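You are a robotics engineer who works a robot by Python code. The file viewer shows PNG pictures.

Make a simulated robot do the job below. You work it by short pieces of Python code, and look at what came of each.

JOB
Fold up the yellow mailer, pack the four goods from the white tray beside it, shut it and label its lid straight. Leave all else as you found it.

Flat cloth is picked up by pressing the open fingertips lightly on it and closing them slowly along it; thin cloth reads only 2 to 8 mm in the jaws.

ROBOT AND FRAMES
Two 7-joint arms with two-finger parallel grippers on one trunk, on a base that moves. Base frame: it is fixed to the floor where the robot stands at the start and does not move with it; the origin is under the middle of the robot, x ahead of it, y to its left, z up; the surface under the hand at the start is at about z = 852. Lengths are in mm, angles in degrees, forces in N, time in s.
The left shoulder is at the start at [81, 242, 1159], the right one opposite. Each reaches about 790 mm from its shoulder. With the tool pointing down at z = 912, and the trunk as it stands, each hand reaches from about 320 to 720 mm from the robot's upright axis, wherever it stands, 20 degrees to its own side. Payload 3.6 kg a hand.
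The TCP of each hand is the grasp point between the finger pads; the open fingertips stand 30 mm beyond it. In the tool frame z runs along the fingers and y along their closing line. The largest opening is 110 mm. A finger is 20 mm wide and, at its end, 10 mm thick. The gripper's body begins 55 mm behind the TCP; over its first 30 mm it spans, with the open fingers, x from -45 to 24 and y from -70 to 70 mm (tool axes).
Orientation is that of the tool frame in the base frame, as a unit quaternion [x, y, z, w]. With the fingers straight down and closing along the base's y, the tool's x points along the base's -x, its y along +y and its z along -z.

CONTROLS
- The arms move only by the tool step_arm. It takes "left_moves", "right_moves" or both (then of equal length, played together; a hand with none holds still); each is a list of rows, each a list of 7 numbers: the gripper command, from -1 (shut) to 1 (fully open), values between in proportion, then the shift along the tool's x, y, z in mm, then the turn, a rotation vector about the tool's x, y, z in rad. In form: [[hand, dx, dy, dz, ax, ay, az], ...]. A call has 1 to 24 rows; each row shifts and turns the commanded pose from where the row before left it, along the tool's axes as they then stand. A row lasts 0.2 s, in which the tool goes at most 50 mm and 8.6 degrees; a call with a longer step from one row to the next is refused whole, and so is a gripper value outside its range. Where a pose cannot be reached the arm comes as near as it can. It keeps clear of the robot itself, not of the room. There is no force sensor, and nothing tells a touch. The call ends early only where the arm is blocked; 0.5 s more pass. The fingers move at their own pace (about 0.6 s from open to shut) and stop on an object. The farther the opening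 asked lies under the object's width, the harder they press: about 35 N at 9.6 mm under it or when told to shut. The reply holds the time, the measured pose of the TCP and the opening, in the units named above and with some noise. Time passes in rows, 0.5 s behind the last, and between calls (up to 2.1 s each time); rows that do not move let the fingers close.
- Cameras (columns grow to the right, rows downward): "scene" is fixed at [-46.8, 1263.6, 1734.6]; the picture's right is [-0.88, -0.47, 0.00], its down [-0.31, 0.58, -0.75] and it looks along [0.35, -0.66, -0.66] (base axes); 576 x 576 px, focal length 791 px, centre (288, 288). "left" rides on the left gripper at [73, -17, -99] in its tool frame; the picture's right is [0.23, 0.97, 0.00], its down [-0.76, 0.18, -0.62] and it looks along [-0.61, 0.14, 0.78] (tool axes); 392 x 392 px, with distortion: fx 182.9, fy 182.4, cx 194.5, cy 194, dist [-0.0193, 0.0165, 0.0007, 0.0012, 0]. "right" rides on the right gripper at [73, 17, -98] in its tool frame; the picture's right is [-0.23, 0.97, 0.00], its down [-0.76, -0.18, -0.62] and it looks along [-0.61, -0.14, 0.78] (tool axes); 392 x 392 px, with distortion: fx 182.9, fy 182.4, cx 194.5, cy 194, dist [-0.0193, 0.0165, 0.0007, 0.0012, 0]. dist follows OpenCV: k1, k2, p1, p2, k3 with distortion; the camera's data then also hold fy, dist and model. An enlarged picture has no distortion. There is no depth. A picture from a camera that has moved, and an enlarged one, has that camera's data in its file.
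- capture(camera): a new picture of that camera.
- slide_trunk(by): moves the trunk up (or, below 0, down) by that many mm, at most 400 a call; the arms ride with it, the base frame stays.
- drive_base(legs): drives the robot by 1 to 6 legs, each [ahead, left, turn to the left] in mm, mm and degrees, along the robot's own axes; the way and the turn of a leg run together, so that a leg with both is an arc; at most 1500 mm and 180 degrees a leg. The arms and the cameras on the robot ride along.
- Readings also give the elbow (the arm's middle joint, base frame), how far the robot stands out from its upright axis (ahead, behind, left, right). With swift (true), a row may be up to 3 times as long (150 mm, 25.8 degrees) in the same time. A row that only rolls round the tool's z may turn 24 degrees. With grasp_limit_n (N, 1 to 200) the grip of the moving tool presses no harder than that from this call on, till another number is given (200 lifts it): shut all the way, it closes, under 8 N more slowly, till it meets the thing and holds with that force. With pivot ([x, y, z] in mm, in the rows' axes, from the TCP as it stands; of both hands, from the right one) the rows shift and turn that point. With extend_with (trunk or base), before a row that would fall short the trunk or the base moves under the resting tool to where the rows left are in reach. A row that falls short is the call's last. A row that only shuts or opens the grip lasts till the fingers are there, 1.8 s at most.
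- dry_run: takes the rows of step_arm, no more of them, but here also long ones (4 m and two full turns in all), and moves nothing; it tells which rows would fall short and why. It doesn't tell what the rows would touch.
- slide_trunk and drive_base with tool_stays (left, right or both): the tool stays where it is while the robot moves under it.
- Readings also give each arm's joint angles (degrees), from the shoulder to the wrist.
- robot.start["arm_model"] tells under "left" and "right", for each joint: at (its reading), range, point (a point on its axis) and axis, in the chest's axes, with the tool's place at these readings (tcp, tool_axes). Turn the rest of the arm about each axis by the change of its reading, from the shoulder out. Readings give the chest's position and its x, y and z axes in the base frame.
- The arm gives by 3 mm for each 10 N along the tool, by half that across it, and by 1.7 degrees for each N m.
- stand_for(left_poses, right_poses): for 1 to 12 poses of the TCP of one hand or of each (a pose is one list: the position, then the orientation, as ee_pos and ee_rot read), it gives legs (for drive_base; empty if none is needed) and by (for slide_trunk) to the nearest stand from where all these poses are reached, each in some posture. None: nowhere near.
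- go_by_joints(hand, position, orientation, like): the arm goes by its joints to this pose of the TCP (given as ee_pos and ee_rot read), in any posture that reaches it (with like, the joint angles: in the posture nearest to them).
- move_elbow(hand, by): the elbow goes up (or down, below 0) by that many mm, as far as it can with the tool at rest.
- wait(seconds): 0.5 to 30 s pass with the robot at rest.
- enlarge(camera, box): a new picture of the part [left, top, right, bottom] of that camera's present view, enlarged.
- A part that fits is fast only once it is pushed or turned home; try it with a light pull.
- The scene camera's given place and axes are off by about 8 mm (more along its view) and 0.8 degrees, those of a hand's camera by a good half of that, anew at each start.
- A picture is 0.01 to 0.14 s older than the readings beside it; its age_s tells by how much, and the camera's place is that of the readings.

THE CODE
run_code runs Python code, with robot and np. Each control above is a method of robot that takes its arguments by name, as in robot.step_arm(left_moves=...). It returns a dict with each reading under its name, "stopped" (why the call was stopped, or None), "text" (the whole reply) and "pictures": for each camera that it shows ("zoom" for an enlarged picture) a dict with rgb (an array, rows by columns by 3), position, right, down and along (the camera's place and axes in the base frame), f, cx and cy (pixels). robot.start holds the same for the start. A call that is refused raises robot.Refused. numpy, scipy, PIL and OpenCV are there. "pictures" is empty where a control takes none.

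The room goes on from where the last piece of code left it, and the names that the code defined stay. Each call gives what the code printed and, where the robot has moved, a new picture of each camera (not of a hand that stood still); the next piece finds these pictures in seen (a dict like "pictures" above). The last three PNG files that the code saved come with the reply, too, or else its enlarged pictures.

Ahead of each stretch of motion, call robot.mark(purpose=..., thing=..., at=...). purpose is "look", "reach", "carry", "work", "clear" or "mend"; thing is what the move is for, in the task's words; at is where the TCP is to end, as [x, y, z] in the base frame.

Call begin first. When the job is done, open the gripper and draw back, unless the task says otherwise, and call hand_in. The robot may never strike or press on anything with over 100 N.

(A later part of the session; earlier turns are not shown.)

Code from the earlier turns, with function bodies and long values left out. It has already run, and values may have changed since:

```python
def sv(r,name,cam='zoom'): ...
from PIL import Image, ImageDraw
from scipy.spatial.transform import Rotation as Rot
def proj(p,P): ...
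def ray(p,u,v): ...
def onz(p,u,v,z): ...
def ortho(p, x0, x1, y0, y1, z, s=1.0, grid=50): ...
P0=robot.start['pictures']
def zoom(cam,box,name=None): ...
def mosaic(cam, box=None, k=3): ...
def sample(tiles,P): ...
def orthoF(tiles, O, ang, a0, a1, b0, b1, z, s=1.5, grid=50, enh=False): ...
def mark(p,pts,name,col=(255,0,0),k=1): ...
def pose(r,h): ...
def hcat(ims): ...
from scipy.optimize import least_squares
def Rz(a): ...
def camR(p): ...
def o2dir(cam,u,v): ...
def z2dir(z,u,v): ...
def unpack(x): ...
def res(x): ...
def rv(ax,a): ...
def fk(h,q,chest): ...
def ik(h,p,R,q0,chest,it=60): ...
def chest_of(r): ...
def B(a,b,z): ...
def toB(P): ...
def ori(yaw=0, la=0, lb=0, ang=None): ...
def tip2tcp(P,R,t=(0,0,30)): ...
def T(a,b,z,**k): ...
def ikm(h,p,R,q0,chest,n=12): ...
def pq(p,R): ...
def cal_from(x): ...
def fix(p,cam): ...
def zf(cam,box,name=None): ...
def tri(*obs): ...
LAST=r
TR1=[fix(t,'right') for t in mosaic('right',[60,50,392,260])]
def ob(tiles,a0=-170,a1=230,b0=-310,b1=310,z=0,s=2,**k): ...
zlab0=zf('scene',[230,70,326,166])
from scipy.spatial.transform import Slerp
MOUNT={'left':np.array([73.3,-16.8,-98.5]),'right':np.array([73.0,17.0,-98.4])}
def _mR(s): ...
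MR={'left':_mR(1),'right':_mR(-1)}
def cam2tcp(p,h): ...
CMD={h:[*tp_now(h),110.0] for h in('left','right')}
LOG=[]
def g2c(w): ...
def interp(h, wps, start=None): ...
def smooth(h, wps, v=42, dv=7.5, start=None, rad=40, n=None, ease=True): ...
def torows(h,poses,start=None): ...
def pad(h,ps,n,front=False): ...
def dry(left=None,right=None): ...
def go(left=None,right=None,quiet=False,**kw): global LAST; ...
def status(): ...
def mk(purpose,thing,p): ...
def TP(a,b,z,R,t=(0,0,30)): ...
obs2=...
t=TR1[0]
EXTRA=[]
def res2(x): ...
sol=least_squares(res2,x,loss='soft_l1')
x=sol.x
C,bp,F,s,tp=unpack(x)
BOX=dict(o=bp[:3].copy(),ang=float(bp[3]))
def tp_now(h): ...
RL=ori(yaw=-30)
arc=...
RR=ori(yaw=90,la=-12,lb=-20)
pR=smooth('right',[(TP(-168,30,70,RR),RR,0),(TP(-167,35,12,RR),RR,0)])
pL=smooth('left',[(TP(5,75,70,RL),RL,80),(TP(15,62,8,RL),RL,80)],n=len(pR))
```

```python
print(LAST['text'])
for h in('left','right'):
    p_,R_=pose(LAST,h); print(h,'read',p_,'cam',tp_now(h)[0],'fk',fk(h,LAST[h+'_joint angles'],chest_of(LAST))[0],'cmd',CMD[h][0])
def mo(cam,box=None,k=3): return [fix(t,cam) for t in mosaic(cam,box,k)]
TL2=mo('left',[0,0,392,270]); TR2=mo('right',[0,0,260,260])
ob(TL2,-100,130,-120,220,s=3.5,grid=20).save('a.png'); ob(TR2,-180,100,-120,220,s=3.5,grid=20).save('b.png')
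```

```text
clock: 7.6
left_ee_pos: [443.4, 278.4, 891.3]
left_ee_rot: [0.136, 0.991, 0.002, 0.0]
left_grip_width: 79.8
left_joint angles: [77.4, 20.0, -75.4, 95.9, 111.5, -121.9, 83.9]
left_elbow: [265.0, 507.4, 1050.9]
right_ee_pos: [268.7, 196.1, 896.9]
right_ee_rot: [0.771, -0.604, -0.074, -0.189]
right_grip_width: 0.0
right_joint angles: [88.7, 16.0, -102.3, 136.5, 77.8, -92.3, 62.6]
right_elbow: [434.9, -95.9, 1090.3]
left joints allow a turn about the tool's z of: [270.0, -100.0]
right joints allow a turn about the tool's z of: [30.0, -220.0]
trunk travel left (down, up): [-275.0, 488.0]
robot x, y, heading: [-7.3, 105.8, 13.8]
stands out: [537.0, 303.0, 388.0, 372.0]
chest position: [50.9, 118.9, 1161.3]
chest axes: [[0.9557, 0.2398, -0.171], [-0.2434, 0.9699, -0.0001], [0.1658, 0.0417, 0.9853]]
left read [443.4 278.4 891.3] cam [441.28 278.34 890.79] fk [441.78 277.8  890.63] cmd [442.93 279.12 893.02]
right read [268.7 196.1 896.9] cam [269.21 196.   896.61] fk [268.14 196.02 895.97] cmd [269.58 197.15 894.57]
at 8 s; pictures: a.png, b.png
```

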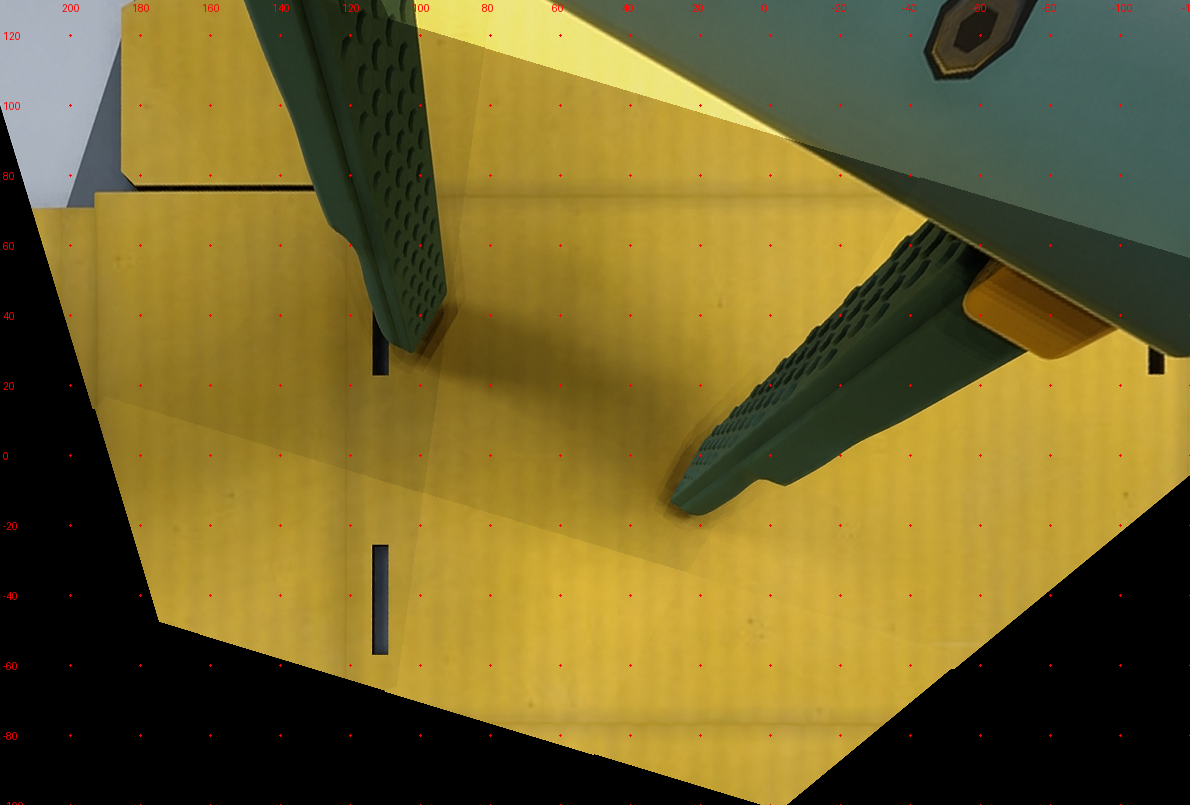

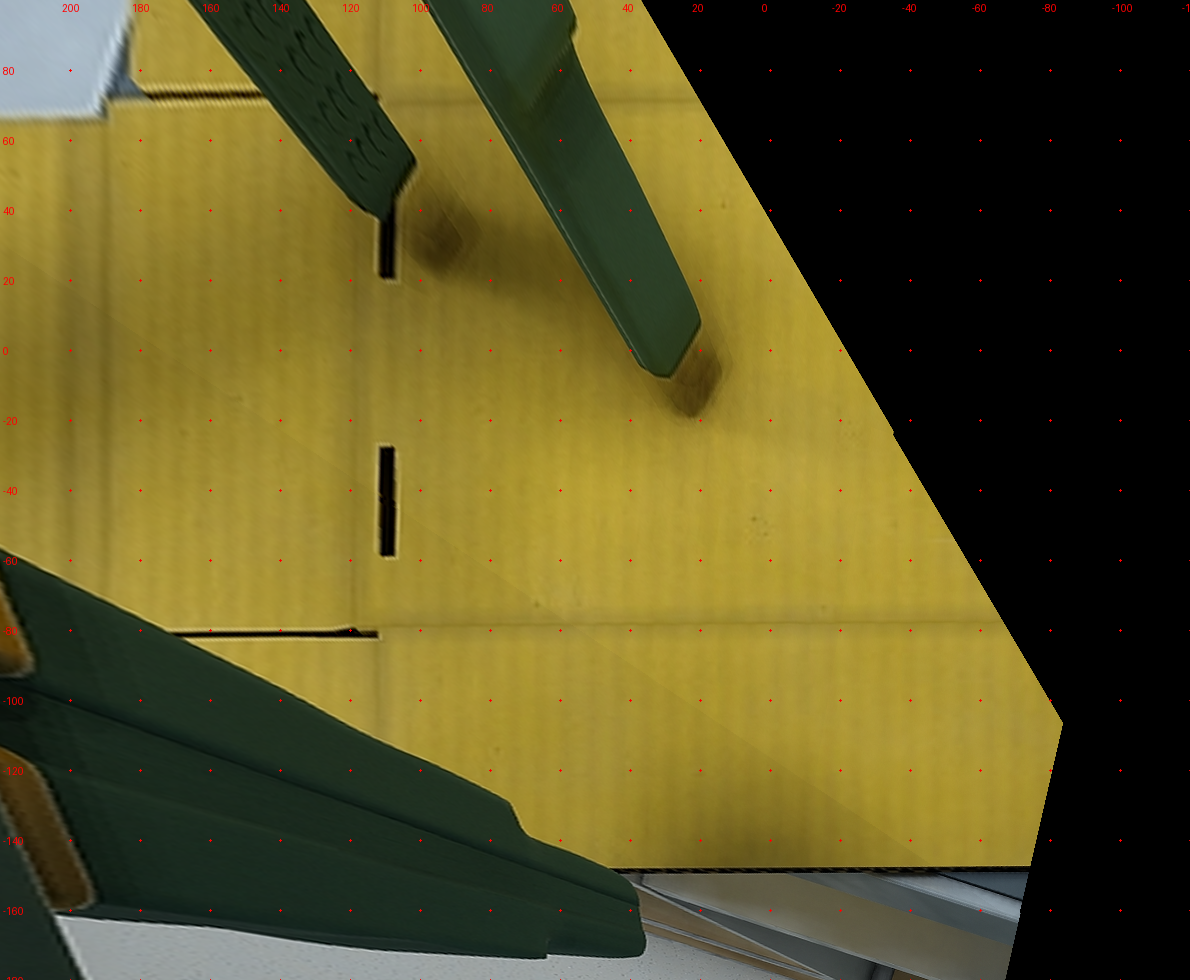

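```python
def meas(h,r=None):
    r=r or LAST
    p1,R1=pose(r,h); p2,R2=tp_now(h); p3,R3=fk(h,r[h+'_joint angles'],chest_of(r))[:2]
    return (p1+p2+p3+FKB[h])/3, Rot.from_matrix([R1,R2]).mean().as_matrix()
FKB={'left':np.array([0.5,0.2,0.3]),'right':np.array([0.8,0.3,0.3])}
def sync(h):
    p,R=meas(h); CMD[h][0]=p
def status():
    for h in('left','right'):
        p,R=meas(h); e=Rot.from_matrix(R@CMD[h][1].T).as_rotvec()
        print(h,'tip(box)',toB(p+R@[0,0,30]),'err(box)',(p-CMD[h][0])@Rz(BOX['ang']),'rot',np.degrees(e)@Rz(BOX['ang']),'w',LAST[h+'_grip_width'],'q',LAST[h+'_joint angles'],'elbow',LAST[h+'_elbow'])
sync('left'); sync('right')
Q=(0,-10,18)
pL=interp('left',[(TP(15,62,-5.5,RL),RL,80,5)])
w=[(TP(-152,35,-1.3,RR,Q),RR,0,10)]
pR=interp('right',w)
n=max(len(pL),len(pR)); pL=pad('left',pL,n); pR=pad('right',pR,n)
for t,rr in [(0,70.5),(3,68.7),(8,68.3),(15,68),(25,68),(38,68),(52,68),(66,68)]:
    t=np.radians(t); pR.append((TP(-77.5-rr*np.cos(t),35-45*max(0,t-0.4),-1.3+rr*np.sin(t),RR,Q),RR,0))
E=(0,-9,28)
for t,b in [(78,-8),(90,-18),(100,-27),(108,-33),(112,-35)]:
    t=np.radians(t); pR.append((TP(-77.5-56*np.cos(t)-2*np.sin(t),b,-1.3+56*np.sin(t)-2*np.cos(t),RR,E),RR,0))
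if dry(pL,pR):
    mk('work','front wall of the mailer',pR[-1][0]); go(pL,pR)
```

```text
dry 17 every row is in reach
left tip(box) [15.46 58.97  0.45] err(box) [ 0.3  -2.95  5.95] rot [-0.16 -0.32  0.27] w 79.8 q [76.4, 19.8, -75.2, 95.4, 109.8, -121.0, 83.0] elbow [266.3, 502.2, 1045.9]
right tip(box) [-69.39 -32.78  47.  ] err(box) [-2.4   1.04 -0.72] rot [0.32 0.37 0.2 ] w 0.0 q [93.0, 35.4, -94.8, 130.1, 88.9, -80.4, 31.1] elbow [427.3, -199.8, 1126.9]
at 11 s; pictures: scene, right, left
```

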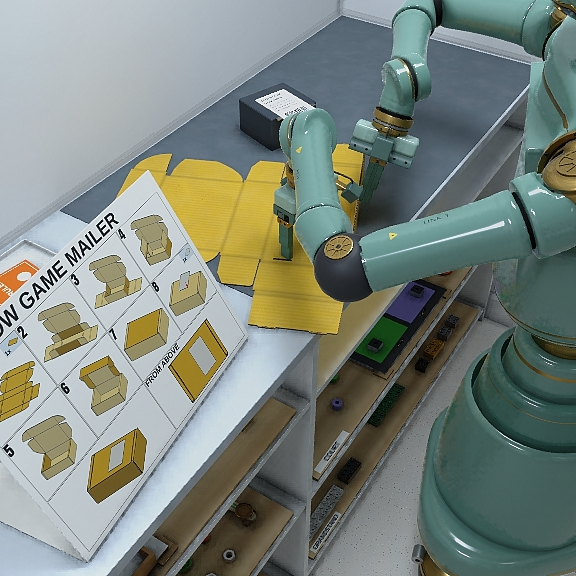

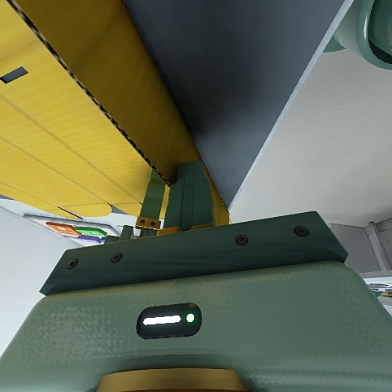

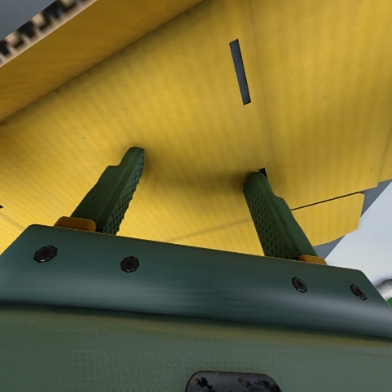

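```python
TL3=mo('left',[0,0,392,270]); TS3=mo('scene',[110,100,400,350],4)
ob(TL3,-100,130,-120,220,s=3.5,grid=20).save('a.png'); ob(TS3,-150,420,-300,320,s=1.8).save('b.png')
zz=zf('right',[0,0,280,280],'c.png')
```

```text
at 11 s; pictures: a.png, b.png, c.png
```

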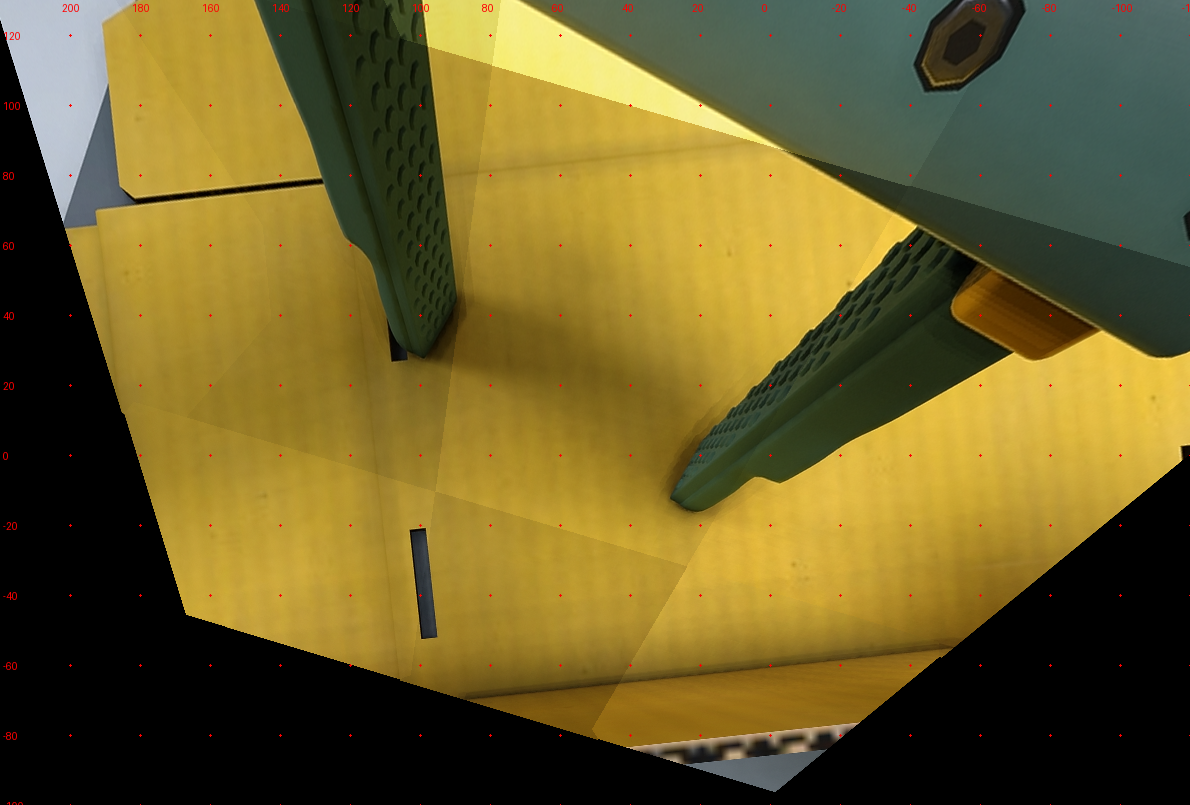

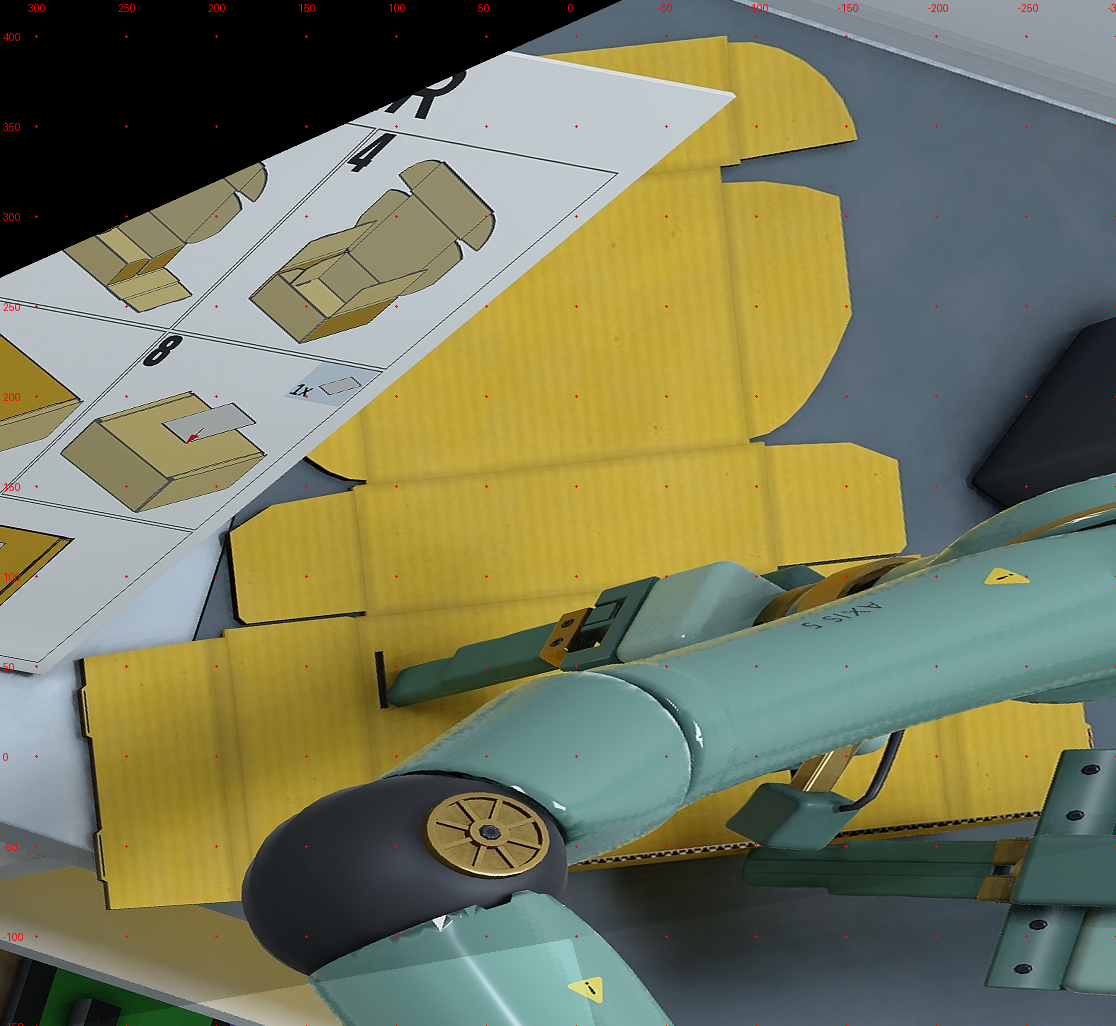

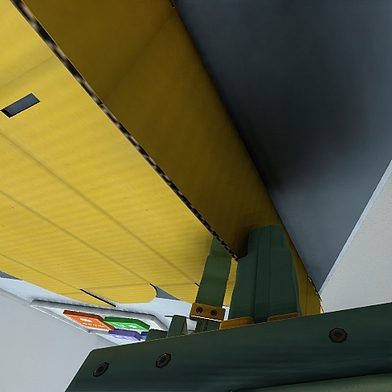

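```python
TH=2.8
D=dict(A=75.5,Bw=120.7,F=145.7,K=148.7,Ld=304.5,Fl=375.8,eb=114.3,et=186.4,ow=194.3,st=203.7,iw=274.4,db=107.3,dt=171.5,cb=118.0,ct=184)
def panels():
    d=D; A=d['A']; P={}
    # name: parent, hinge point(a,b), outward dir, polygon
    P['base']=(None,None,None,[(-A,-d['Bw']),(A,-d['Bw']),(A,d['Bw']),(-A,d['Bw'])])
    P['front']=('base',(-A,0),(-1,0),[(-A,-d['eb']),(-d['F'],-d['eb']),(-d['F'],d['eb']),(-A,d['eb'])])
    P['back']=('base',(A,0),(1,0),[(A,-d['eb']),(d['K'],-d['eb']),(d['K'],d['eb']),(A,d['eb'])])
    P['lid']=('back',(d['K'],0),(1,0),[(d['K'],-d['db']),(d['Ld'],-d['db']),(d['Ld'],d['db']),(d['K'],d['db'])])
    P['flap']=('lid',(d['Ld'],0),(1,0),[(d['Ld'],-d['cb']),(d['Fl'],-d['cb']),(d['Fl'],d['cb']),(d['Ld'],d['cb'])])
    for s,n in((1,'L'),(-1,'R')):
        m=lambda L,sa=1:[(sa*a,s*b) for a,b in L]
        ear=[(78.3,d['eb']),(79,183.5),(82,d['et']),(130.7,d['et']),(143.4,161.5),(145.7,d['eb'])]
        P['fear'+n]=('front',(0,s*d['eb']),(0,s),m(ear,-1)); P['bear'+n]=('back',(0,s*d['eb']),(0,s),m(ear))
        P['outer'+n]=('base',(0,s*d['Bw']),(0,s),m([(-77.2,d['Bw']),(-77.2,d['ow']),(77.2,d['ow']),(77.2,d['Bw'])]))
        P['strip'+n]=('outer'+n,(0,s*d['ow']),(0,s),m([(-72.8,d['ow']),(-72.6,d['st']),(72.6,d['st']),(72.8,d['ow'])]))
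        P['inner'+n]=('strip'+n,(0,s*d['st']),(0,s),m([(-72.6,d['st']),(-70.3,d['iw']),(-55,d['iw']),(-53,d['iw']+3),(-28,d['iw']+3),(-26,d['iw']),(26,d['iw']),(28,d['iw']+3),(53,d['iw']+3),(55,d['iw']),(70.3,d['iw']),(72.6,d['st'])]))
        P['dust'+n]=('lid',(0,s*d['db']),(0,s),m([(152,d['db']),(154,118),(161,131),(175,146),(194,161),(215,d['dt']),(281,d['dt']),(289,153),(293.5,131),(295,d['db'])]))
        P['cherry'+n]=('flap',(0,s*d['cb']),(0,s),m([(307,d['cb']),(313.5,d['ct']),(332,180.5),(348,171.5),(362,157),(370.5,138),(372,d['cb'])]))
    return P
PN=panels()
ANG={k:0. for k in PN}
def frames(ang):
    Fm={}
    def f(n):
        if n in Fm: return Fm[n]
        par,hp,od,_=PN[n]
        if par is None: Fm[n]=(np.eye(3),np.zeros(3)); return Fm[n]
        Rp,tp_=f(par); ax=np.cross([od[0],od[1],0],[0,0,1.]); R=rv(ax,np.radians(ang.get(n,0))); h=np.array([hp[0],hp[1],-TH/2])
        Fm[n]=(Rp@R,tp_+Rp@(h-R@h)); return Fm[n]
    for n in PN: f(n)
    return Fm
def PB(n,a,b,z=-TH/2,ang=None):   # flat coords on panel n -> box frame
    R,t=frames(ANG if ang is None else ang)[n]; return R@np.array([a,b,z],float)+t
def overlay(p,name=None,ang=None,only=None,k=2,col=(255,0,0),box=None):
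    box=box or BOX; Fm=frames(ANG if ang is None else ang)
    im=Image.fromarray(p['rgb']); im=im.resize((im.width*k,im.height*k),Image.BICUBIC); d=ImageDraw.Draw(im)
    for n,(par,hp,od,poly) in PN.items():
        if only and not any(n.startswith(o) for o in only): continue
        polys=[poly]+([[(sa*24.5,sb*109),(sa*56,sb*109),(sa*56,sb*113.6),(sa*24.5,sb*113.6)] for sa in(1,-1) for sb in(1,-1)] if n=='base' else [])
        for pg in polys:
            V=np.array([[a,b,0 if n=='base' else -TH/2] for a,b in pg+pg[:1]],float); V=np.vstack([np.linspace(u,v,8) for u,v in zip(V,V[1:])])
            W=box['o']+(V@Fm[n][0].T+Fm[n][1])@Rz(box['ang']).T; uv=proj(p,W)*k
            for u,v in zip(uv,uv[1:]):
                if max(abs(u).max(),abs(v).max())<5000: d.line([tuple(u),tuple(v)],fill=col)
    if name: im.save(name)
    return im
def rebase(da,db,dth): BOX['o']=B(da,db,0); BOX['ang']+=dth
def fitang(obs,free,pose_free=False,show=True):
    # obs: (pic,panel,(a,b[,z]) or ((a,b),(a,b)) for a line, u, v)
    def st(x):
        ang=dict(ANG); ang.update(zip(free,x)); bx=dict(BOX)
        if pose_free: bx=dict(o=B(x[-3],x[-2],0),ang=BOX['ang']+x[-1])
        return ang,bx
    def rs(x):
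        ang,bx=st(x); Fm=frames(ang); r=[]
        W=lambda n,c: bx['o']+Rz(bx['ang'])@(Fm[n][0]@np.array([c[0],c[1],c[2] if len(c)>2 else -TH/2])+Fm[n][1])
        for p,n,c,u,v in obs:
            d=ray(p,u,v)
            if np.ndim(c[0])==0: r.extend(np.cross(W(n,c)-p['position'],d))
            else:
                P1,P2=W(n,c[0]),W(n,c[1]); m=np.cross(P2-P1,d); r.append((P1-p['position'])@m/np.linalg.norm(m))
        return np.r_[r,1e-3*(x-x0)]
    x0=np.array([ANG[n] for n in free]+([0,0,0] if pose_free else []),float); s_=least_squares(rs,x0); ang,bx=st(s_.x)
    ANG.update(ang); BOX.update(bx)
    if show: print(dict(zip(list(free)+['da','db','dth'],s_.x.round(1))),'max res',np.abs(s_.fun).max().round(1),BOX)
BOX['o'][2]=855.3
rebase(15.5,-6.5,5.9); ANG['front']=90
def now(cam,box=None):
    return zf(cam,box or ([0,0,576,576] if cam=='scene' else [0,0,392,392]))
def views(sbox=[190,90,430,330],**k):
    V={'s':now('scene',sbox),'l':now('left'),'r':now('right')}
    overlay(V['s'],'a.png',**k); overlay(V['l'],'b.png',**k); overlay(V['r'],'c.png',**k); return V
V=views()
```

```text
at 11 s; pictures: a.png, b.png, c.png
```

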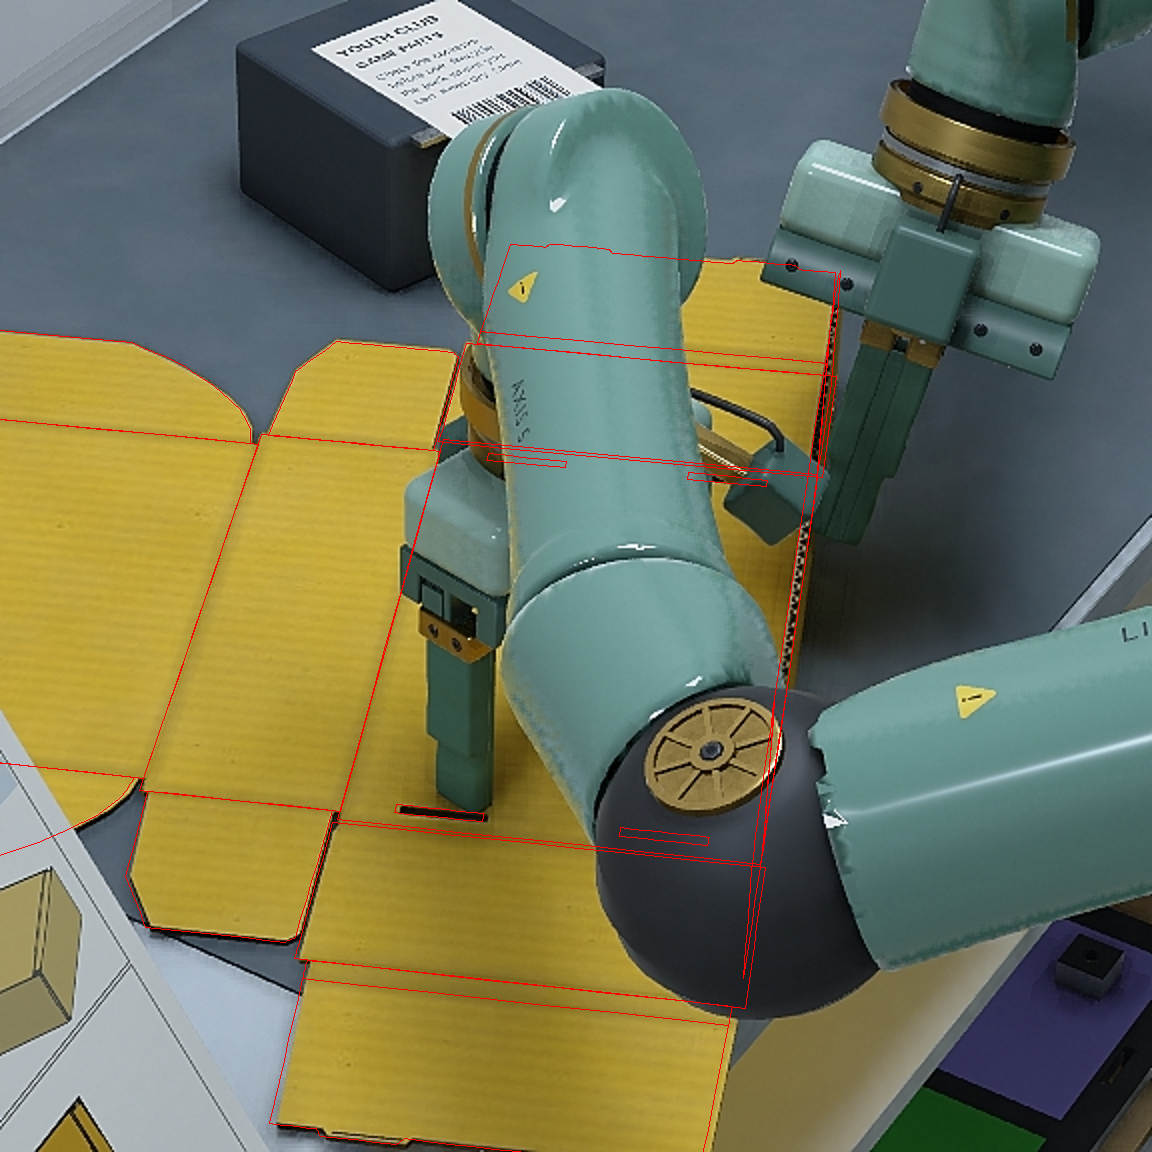

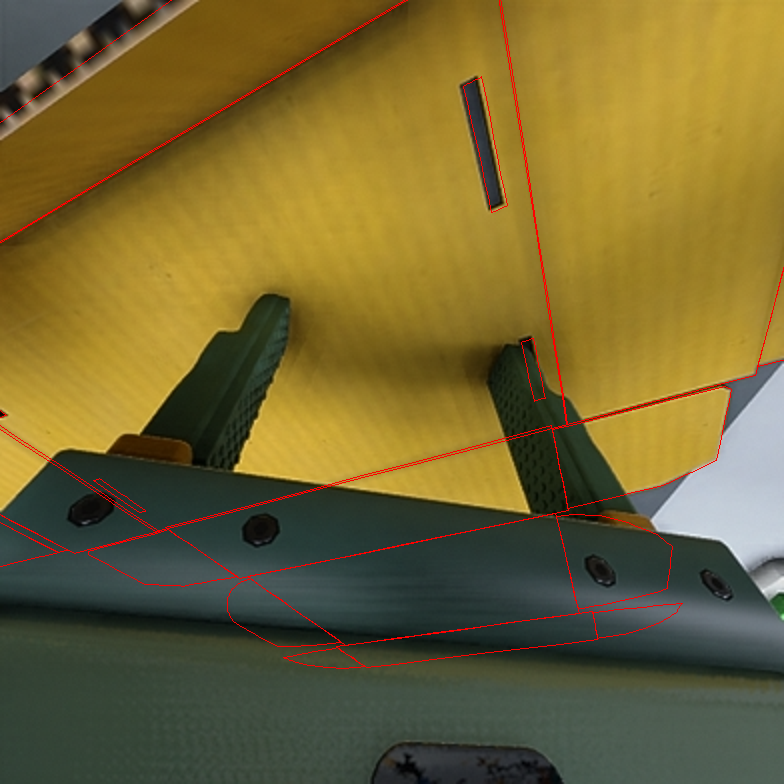

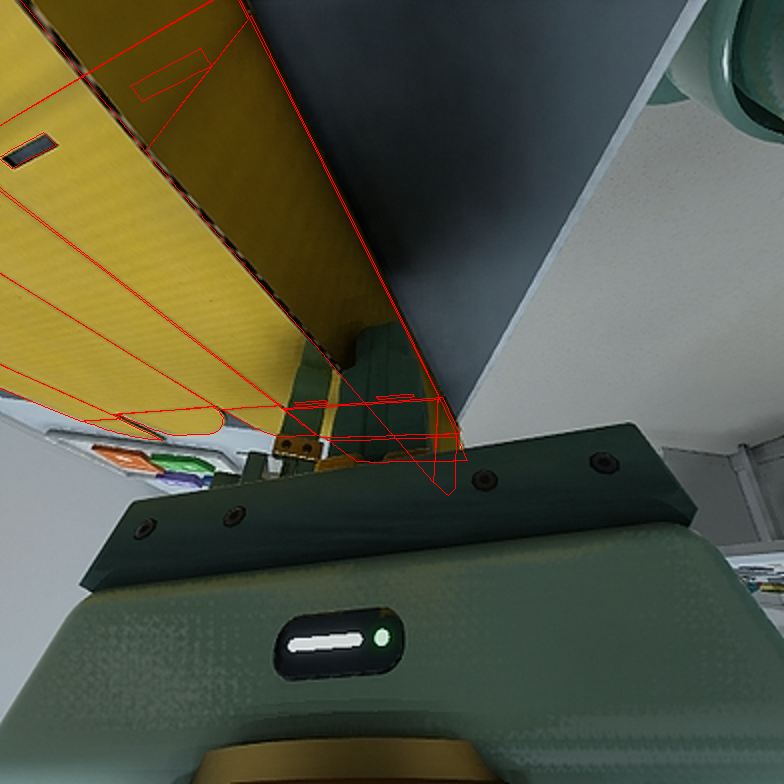

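```python
pL=[(CMD['left'][0]-[0,0,3],CMD['left'][1],80)]
e0=toB(meas('right')[0]+RR@np.array(E,float)); ec=toB(CMD['right'][0]+RR@np.array(E,float)); print(e0,ec)
def Epos(t,r=52):
    t=np.radians(t); return np.array([-75.5-r*np.cos(t),0,-1.4+r*np.sin(t)])
off=ec-Epos(90)
pR=[tuple(CMD['right'])]+[(TP(*(Epos(t)+off),RR,E),RR,0) for t in (97,104,110,113,113)]
pR2=[(TP(*(Epos(t)+off),RR,E),RR,0) for t in (103,88,72,58)]
if dry(pL,pR+pR2):
    mk('work','front wall of the mailer',pR[-1][0]); go(pL,pR)
    Vp={'l':now('left'),'r':now('right')}
    mk('clear','front wall of the mailer',pR2[-1][0]); go(None,pR2)
    ANG['front']=113; hcat([overlay(Vp['l'],only=['base','front','fear']),overlay(Vp['r'],only=['base','front','fear'])]).save('a.png')
    ANG['front']=90; V={'l':now('left'),'r':now('right')}; hcat([overlay(V['l'],only=['base','front','fear']),overlay(V['r'],only=['base','front','fear'])]).save('b.png')
```

```text
[-78.7  -19.47  50.37] [-76.41 -20.76  51.1 ]
dry 10 every row is in reach
left tip(box) [ 6.75 65.17  0.44] err(box) [ 0.09 -2.95  9.22] rot [-0.14 -0.23  0.27] w 79.8 q [76.4, 19.7, -75.2, 95.1, 109.8, -121.0, 82.8] elbow [267.0, 502.8, 1045.2]
right tip(box) [-67.24 -17.4   44.1 ] err(box) [-2.74  1.41  0.81] rot [0.16 0.29 0.08] w 0.0 q [92.5, 34.7, -94.3, 125.7, 89.7, -79.3, 27.0] elbow [427.6, -195.1, 1122.5]
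left tip(box) [ 6.72 65.07  0.39] err(box) [ 0.07 -3.05  9.16] rot [-0.12 -0.21  0.27] w 79.8 q [76.4, 19.7, -75.2, 95.1, 109.9, -121.0, 82.8] elbow [267.0, 502.8, 1045.2]
right tip(box) [-113.01  -18.78   40.49] err(box) [-0.83  0.1   0.95] rot [ 0.09 -0.01 -0.23] w 0.0 q [92.1, 35.8, -96.5, 135.1, 85.2, -82.3, 37.1] elbow [426.1, -200.9, 1118.3]
at 15 s; pictures: scene, right, a.png, b.png
```

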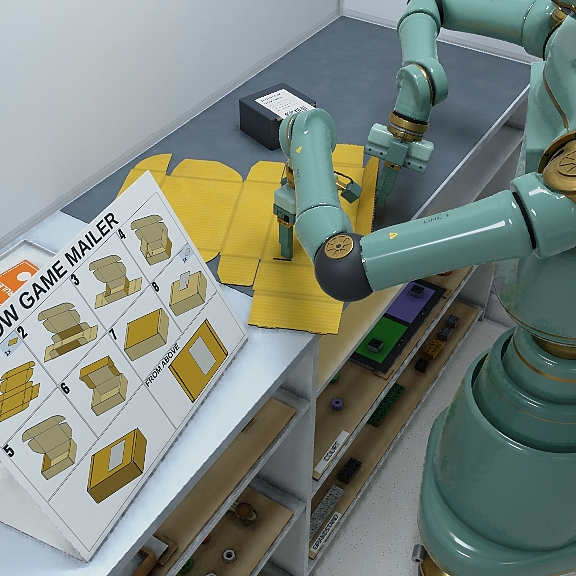

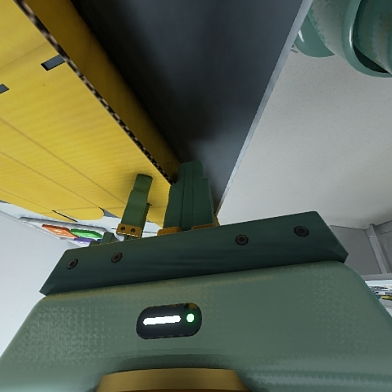

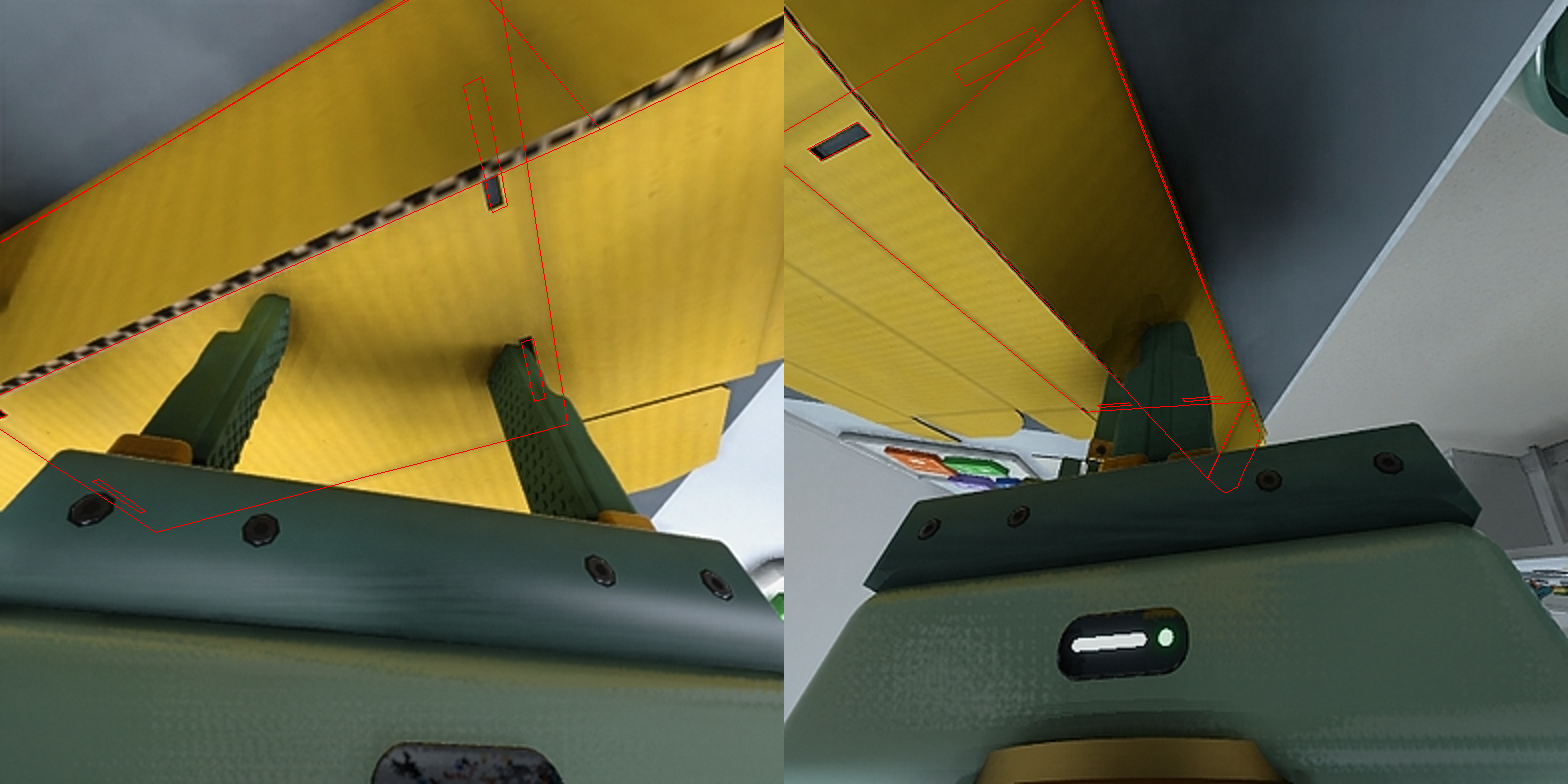

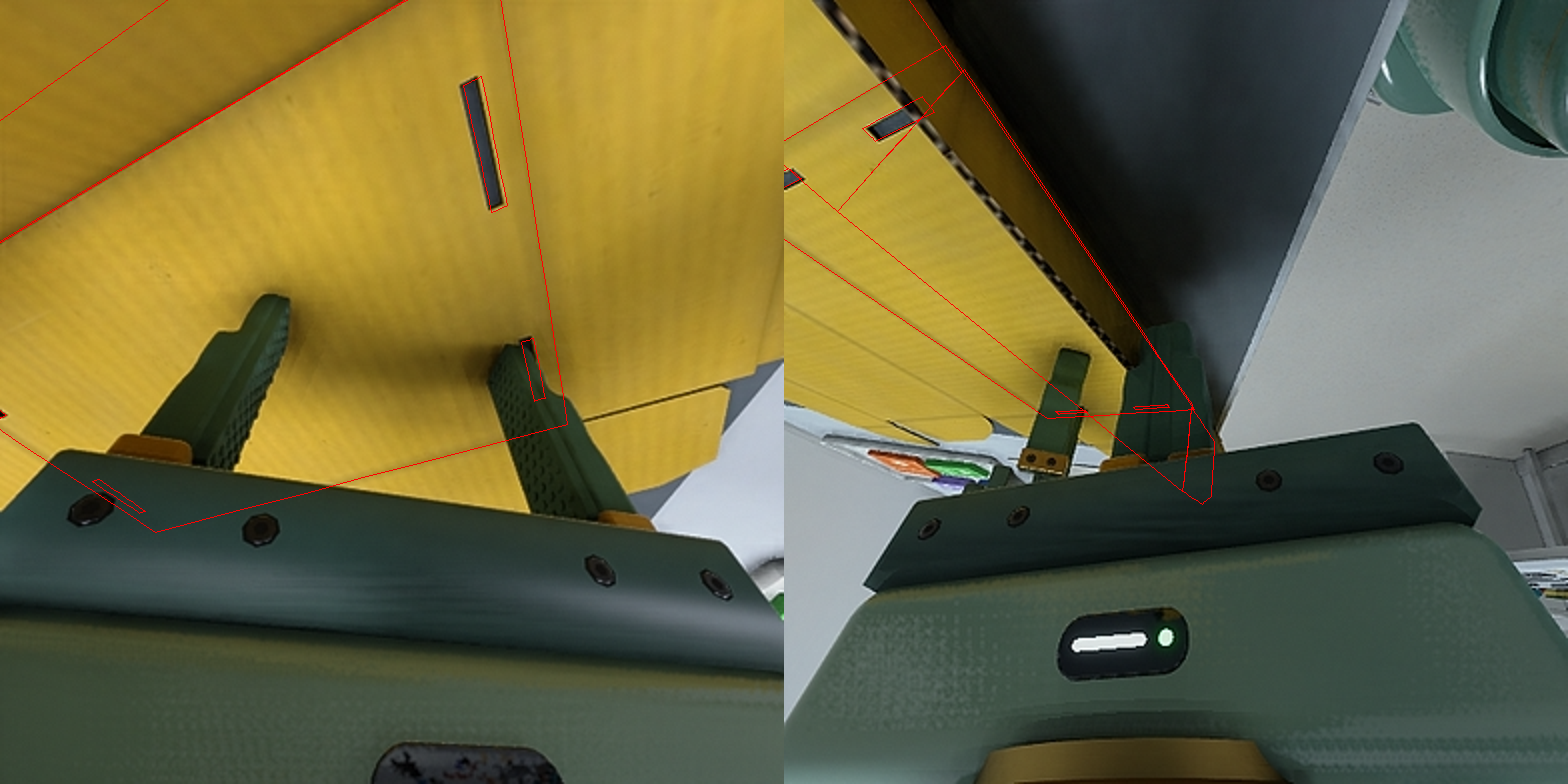

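```python
edge=((-145.7,-100),(-145.7,100))
fitang([(V['r'],'front',edge,(822-784)/2,0),(V['r'],'front',edge,(1131-784)/2,364/2)],['front'])
zf('right',[140,130,220,210],'a.png'); zf('scene',[330,130,420,220],'b.png')
```

```text
{'front': np.float64(63.8)} max res 0.8 {'o': array([460.13, 212.81, 855.3 ]), 'ang': 20.02573879510549}
at 15 s; pictures: a.png, b.png
```

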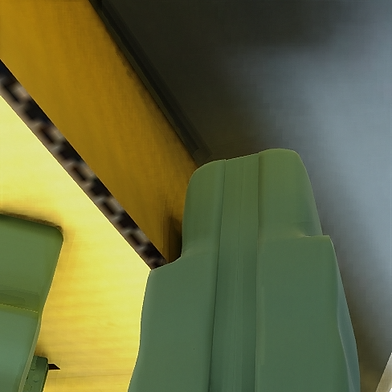

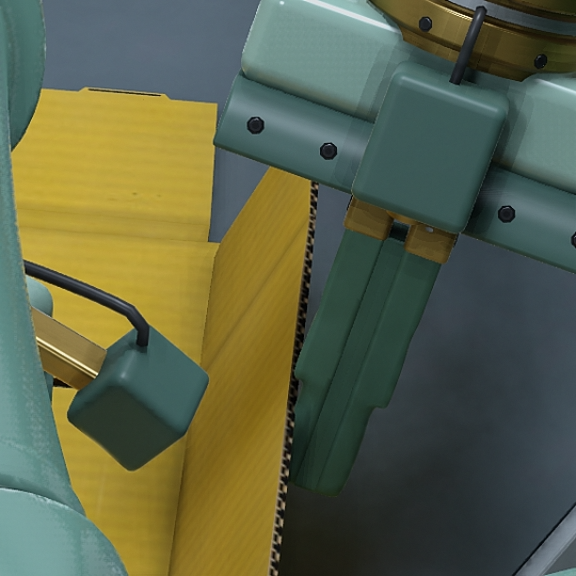

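```python
pR=[(TP(a,-19,z,RR),RR,0) for a,z in((-125,36),(-140,32),(-152,30))]
if dry(None,pR):
    mk('clear','front wall of the mailer',pR[-1][0]); go(None,pR)
    V={'l':now('left'),'r':now('right')}; hcat([overlay(V['l'],only=['base','front','fear']),overlay(V['r'],only=['base','front','fear'])]).save('b.png')
```

```text
dry 3 every row is in reach
left tip(box) [ 6.82 65.21  0.09] err(box) [ 0.22 -2.93  8.86] rot [-0.08 -0.12  0.27] w 79.8 q [76.4, 19.7, -75.2, 95.1, 110.0, -121.1, 82.8] elbow [270.2, 502.3, 1045.1]
right tip(box) [-151.1   -19.28   28.97] err(box) [ 0.86 -0.31 -1.04] rot [ 0.11  0.01 -0.26] w 0.0 q [90.1, 35.4, -99.3, 141.8, 80.0, -85.6, 45.8] elbow [424.9, -199.2, 1107.1]
at 16 s; pictures: scene, right, b.png
```

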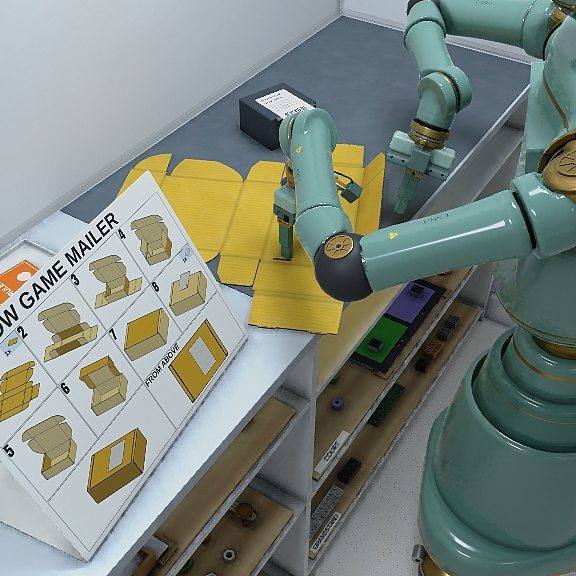

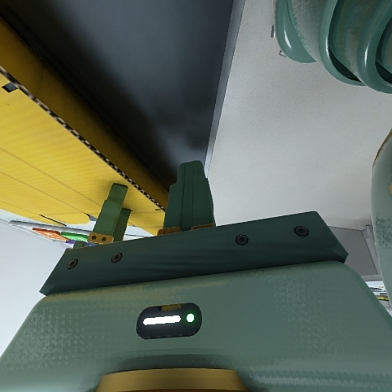

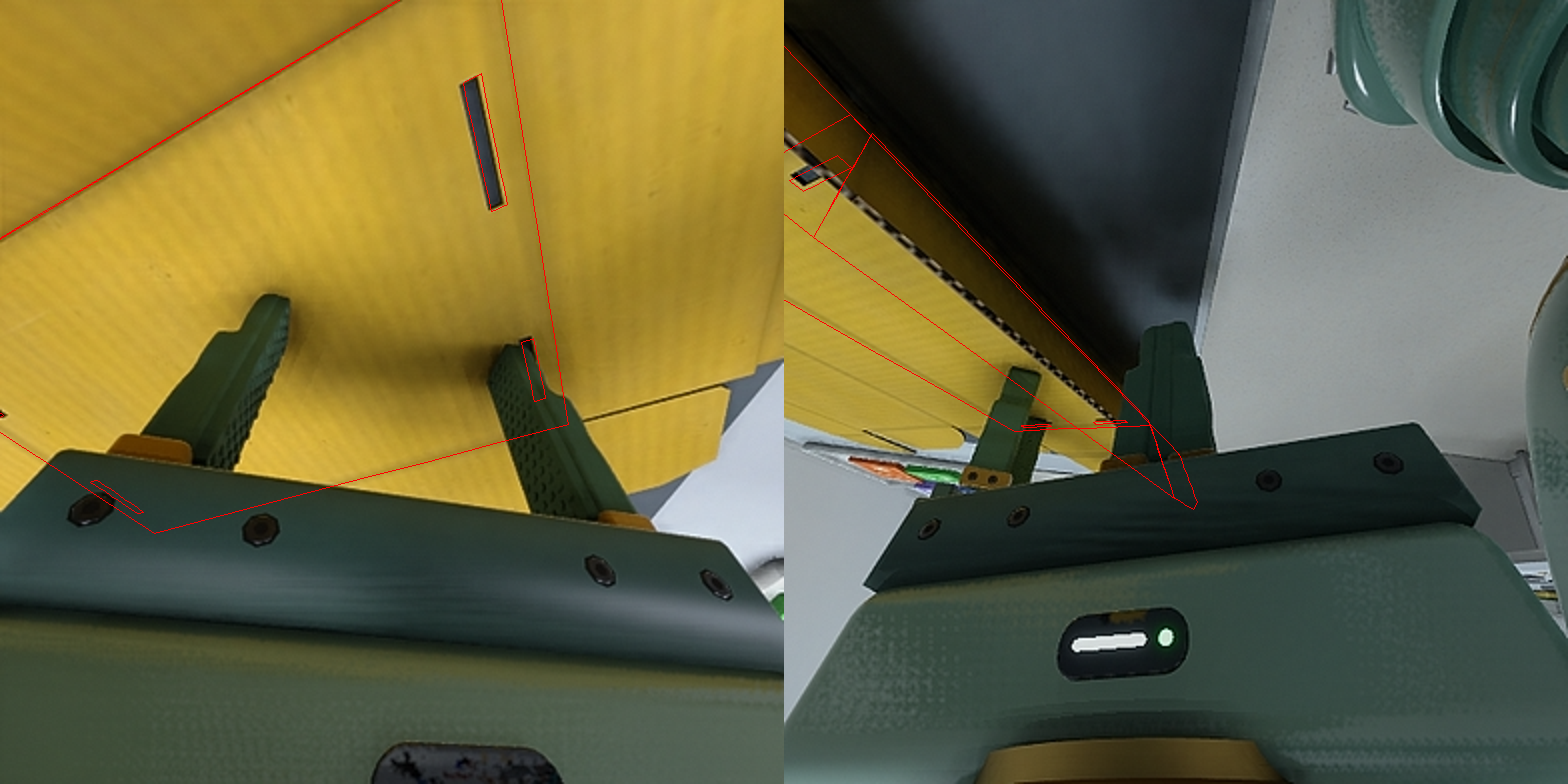

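```python
fitang([(V['r'],'front',edge,(786-784)/2,138/2),(V['r'],'front',edge,(1115-784)/2,421/2)],['front'])
for r_,t_ in LOG: print(r_['clock'],r_['left_joint angles'],r_['chest position'])
```

```text
{'front': np.float64(52.5)} max res 0.4 {'o': array([460.13, 212.81, 855.3 ]), 'ang': 20.02573879510549}
7.6 [77.4, 20.0, -75.4, 95.9, 111.5, -121.9, 83.9] [50.9, 118.9, 1161.3]
11.4 [76.4, 19.8, -75.2, 95.4, 109.8, -121.0, 83.0] [50.4, 117.2, 1162.7]
12.7 [76.4, 19.7, -75.2, 95.1, 109.8, -121.0, 82.8] [49.6, 117.2, 1163.7]
14.5 [76.4, 19.7, -75.2, 95.1, 109.9, -121.0, 82.8] [49.9, 117.0, 1163.6]
15.6 [76.4, 19.7, -75.2, 95.1, 110.0, -121.1, 82.8] [50.0, 117.1, 1163.6]
at 16 s; pictures: none, as the robot has not moved
```

```python
zl0=fix(zlab0['raw'],'scene')
c0=onz(zl0,248,488,852.5); print('corner',c0,onz(zl0,62,364,852.5),onz(zl0,510,376,852.5))
for z in (915,920,925,930): print(z,onz(zl0,252,303,z),onz(zl0,55,180,z))
for z in (922,):
    L=np.array([onz(zl0,u,v,z) for u,v in((150,180),(321,115),(534,245),(359,317))]); print(L,[np.linalg.norm(L[i]-L[i-1]) for i in range(4)],toB(L))
print('disp in box',toB(c0),toB(onz(zl0,510,376,852.5)))
print('board corner',toB([418,517,852]))
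```

```text
corner [646.53  37.69 852.5 ] [743.55  -0.54 852.5 ] [602.45 -71.18 852.5 ]
915 [652.34  24.11 915.  ] [752.8  -14.88 915.  ]
920 [648.03  31.66 920.  ] [747.87  -7.09 920.  ]
925 [643.73  39.21 925.  ] [742.94   0.7  925.  ]
930 [639.43  46.75 930.  ] [738.02   8.48 930.  ]
[[717.58 -20.08 922.  ]
 [689.04 -89.77 922.  ]
 [582.63 -45.5  922.  ]
 [611.24  25.16 922.  ]] [np.float64(115.56977953587551), np.float64(75.31017037620984), np.float64(115.25160641405901), np.float64(76.23488016581655)] [[ 162.13 -306.97   66.7 ]
 [ 111.45 -362.68   66.7 ]
 [  26.63 -284.64   66.7 ]
 [  77.71 -228.05   66.7 ]]
disp in box [ 115.16 -228.36   -2.8 ] [  36.46 -315.56   -2.8 ]
board corner [ 64.58 300.22  -3.3 ]
at 16 s; pictures: none, as the robot has not moved
```

```python
def tipverts(w=0,side=None):
    V=[]
    for s in((-1,1) if side is None else (side,)):
        for xx in(-9.5,9.5):
            V+= [(xx,s*w/2,29.7),(xx,s*(w/2+6.5),30),(xx*0.9,s*(w/2+9),28.8),(xx,s*(w/2+10),26)]
    return np.array(V,float)
def touch(panel,a,b,ang,R,ref,face=-1,w=0,side=None,gap=0):
    # TCP such that the fingertip touches the panel's outer (face=-1) or inner (+1) face with ref over flat point (a,b)
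    A=dict(ANG); A.update(ang); Rm,t=frames(A)[panel]
    n=Rz(BOX['ang'])@Rm@np.array([0,0,float(face)]); P=B(*(Rm@np.array([a,b,0 if face>0 else -TH])+t))
    p=P-R@np.array(ref,float); d=((p+tipverts(w,side)@R.T-P)@n).min()
    return p-n*(d-gap)
RL=ori(); 
pl_,Rl_=CMD['left'][:2]; errL=meas('left')[0]-pl_
pL=[(pl_+[0,0,9],Rl_,80)]+smooth('left',[(TP(25,63,8,RL),ori(yaw=-12),80),(TP(38,61,6,RL),RL,80)],start=(pl_+[0,0,9],Rl_,80),v=15,ease=False,rad=5)+[(TP(38,61,-3,RL),RL,80),(TP(38,61,-9.5,RL),RL,80)]
n=len(pL)
a0=touch('front',-75.5-57,-38,{'front':52},RR,E,gap=9)
pR=smooth('right',[(a0,RR,0)],n=n)
pR+=[(touch('front',-75.5-57,-38,{'front':t},RR,E),RR,0) for t in (60,73,86,99,112,124,135,145,152,156,156)]
pR2=[(touch('front',-75.5-57,-38,{'front':t},RR,E),RR,0) for t in (146,130,112,96)]+[(touch('front',-75.5-59,-42,{'front':80},RR,E),RR,0)]
if dry(pL,pR+pR2):
    mk('work','front wall of the mailer',pR[-1][0]); go(pL,pR)
    Vp={'l':now('left'),'r':now('right')}
    mk('clear','front wall of the mailer',pR2[-1][0]); go(None,pR2)
    ANG['front']=153; hcat([overlay(Vp['l'],only=['base','front','fear']),overlay(Vp['r'],only=['base','front','fear'])]).save('a.png')
    ANG['front']=90; V={'l':now('left'),'r':now('right')}; hcat([overlay(V['l'],only=['base','front','fear']),overlay(V['r'],only=['base','front','fear'])]).save('b.png')
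```

```text
dry 24 every row is in reach
left tip(box) [38.87 59.14 -0.62] err(box) [ 0.63 -1.86  8.88] rot [ 0.   -0.45  0.03] w 79.8 q [80.2, 17.2, -78.0, 86.1, 109.1, -115.7, 110.5] elbow [276.4, 492.2, 1061.6]
right tip(box) [-39.47 -35.93  26.07] err(box) [-5.26  0.18  3.03] rot [ 0.07  0.65 -0.03] w 0.0 q [90.5, 36.4, -94.2, 119.6, 90.2, -76.0, 18.0] elbow [426.3, -206.5, 1110.3]
left tip(box) [38.48 59.5   0.16] err(box) [ 0.39 -1.48  9.66] rot [-0.03 -0.17 -0.08] w 79.8 q [80.4, 17.3, -78.1, 86.3, 109.5, -115.8, 110.7] elbow [279.1, 488.9, 1062.9]
right tip(box) [-96.95 -39.74  51.04] err(box) [ 0.29  0.43 -1.41] rot [-0.   -0.04 -0.31] w 0.0 q [93.8, 40.2, -95.1, 134.1, 88.9, -80.5, 30.8] elbow [422.7, -222.1, 1127.4]
at 22 s; pictures: scene, right, left, a.png, b.png
```

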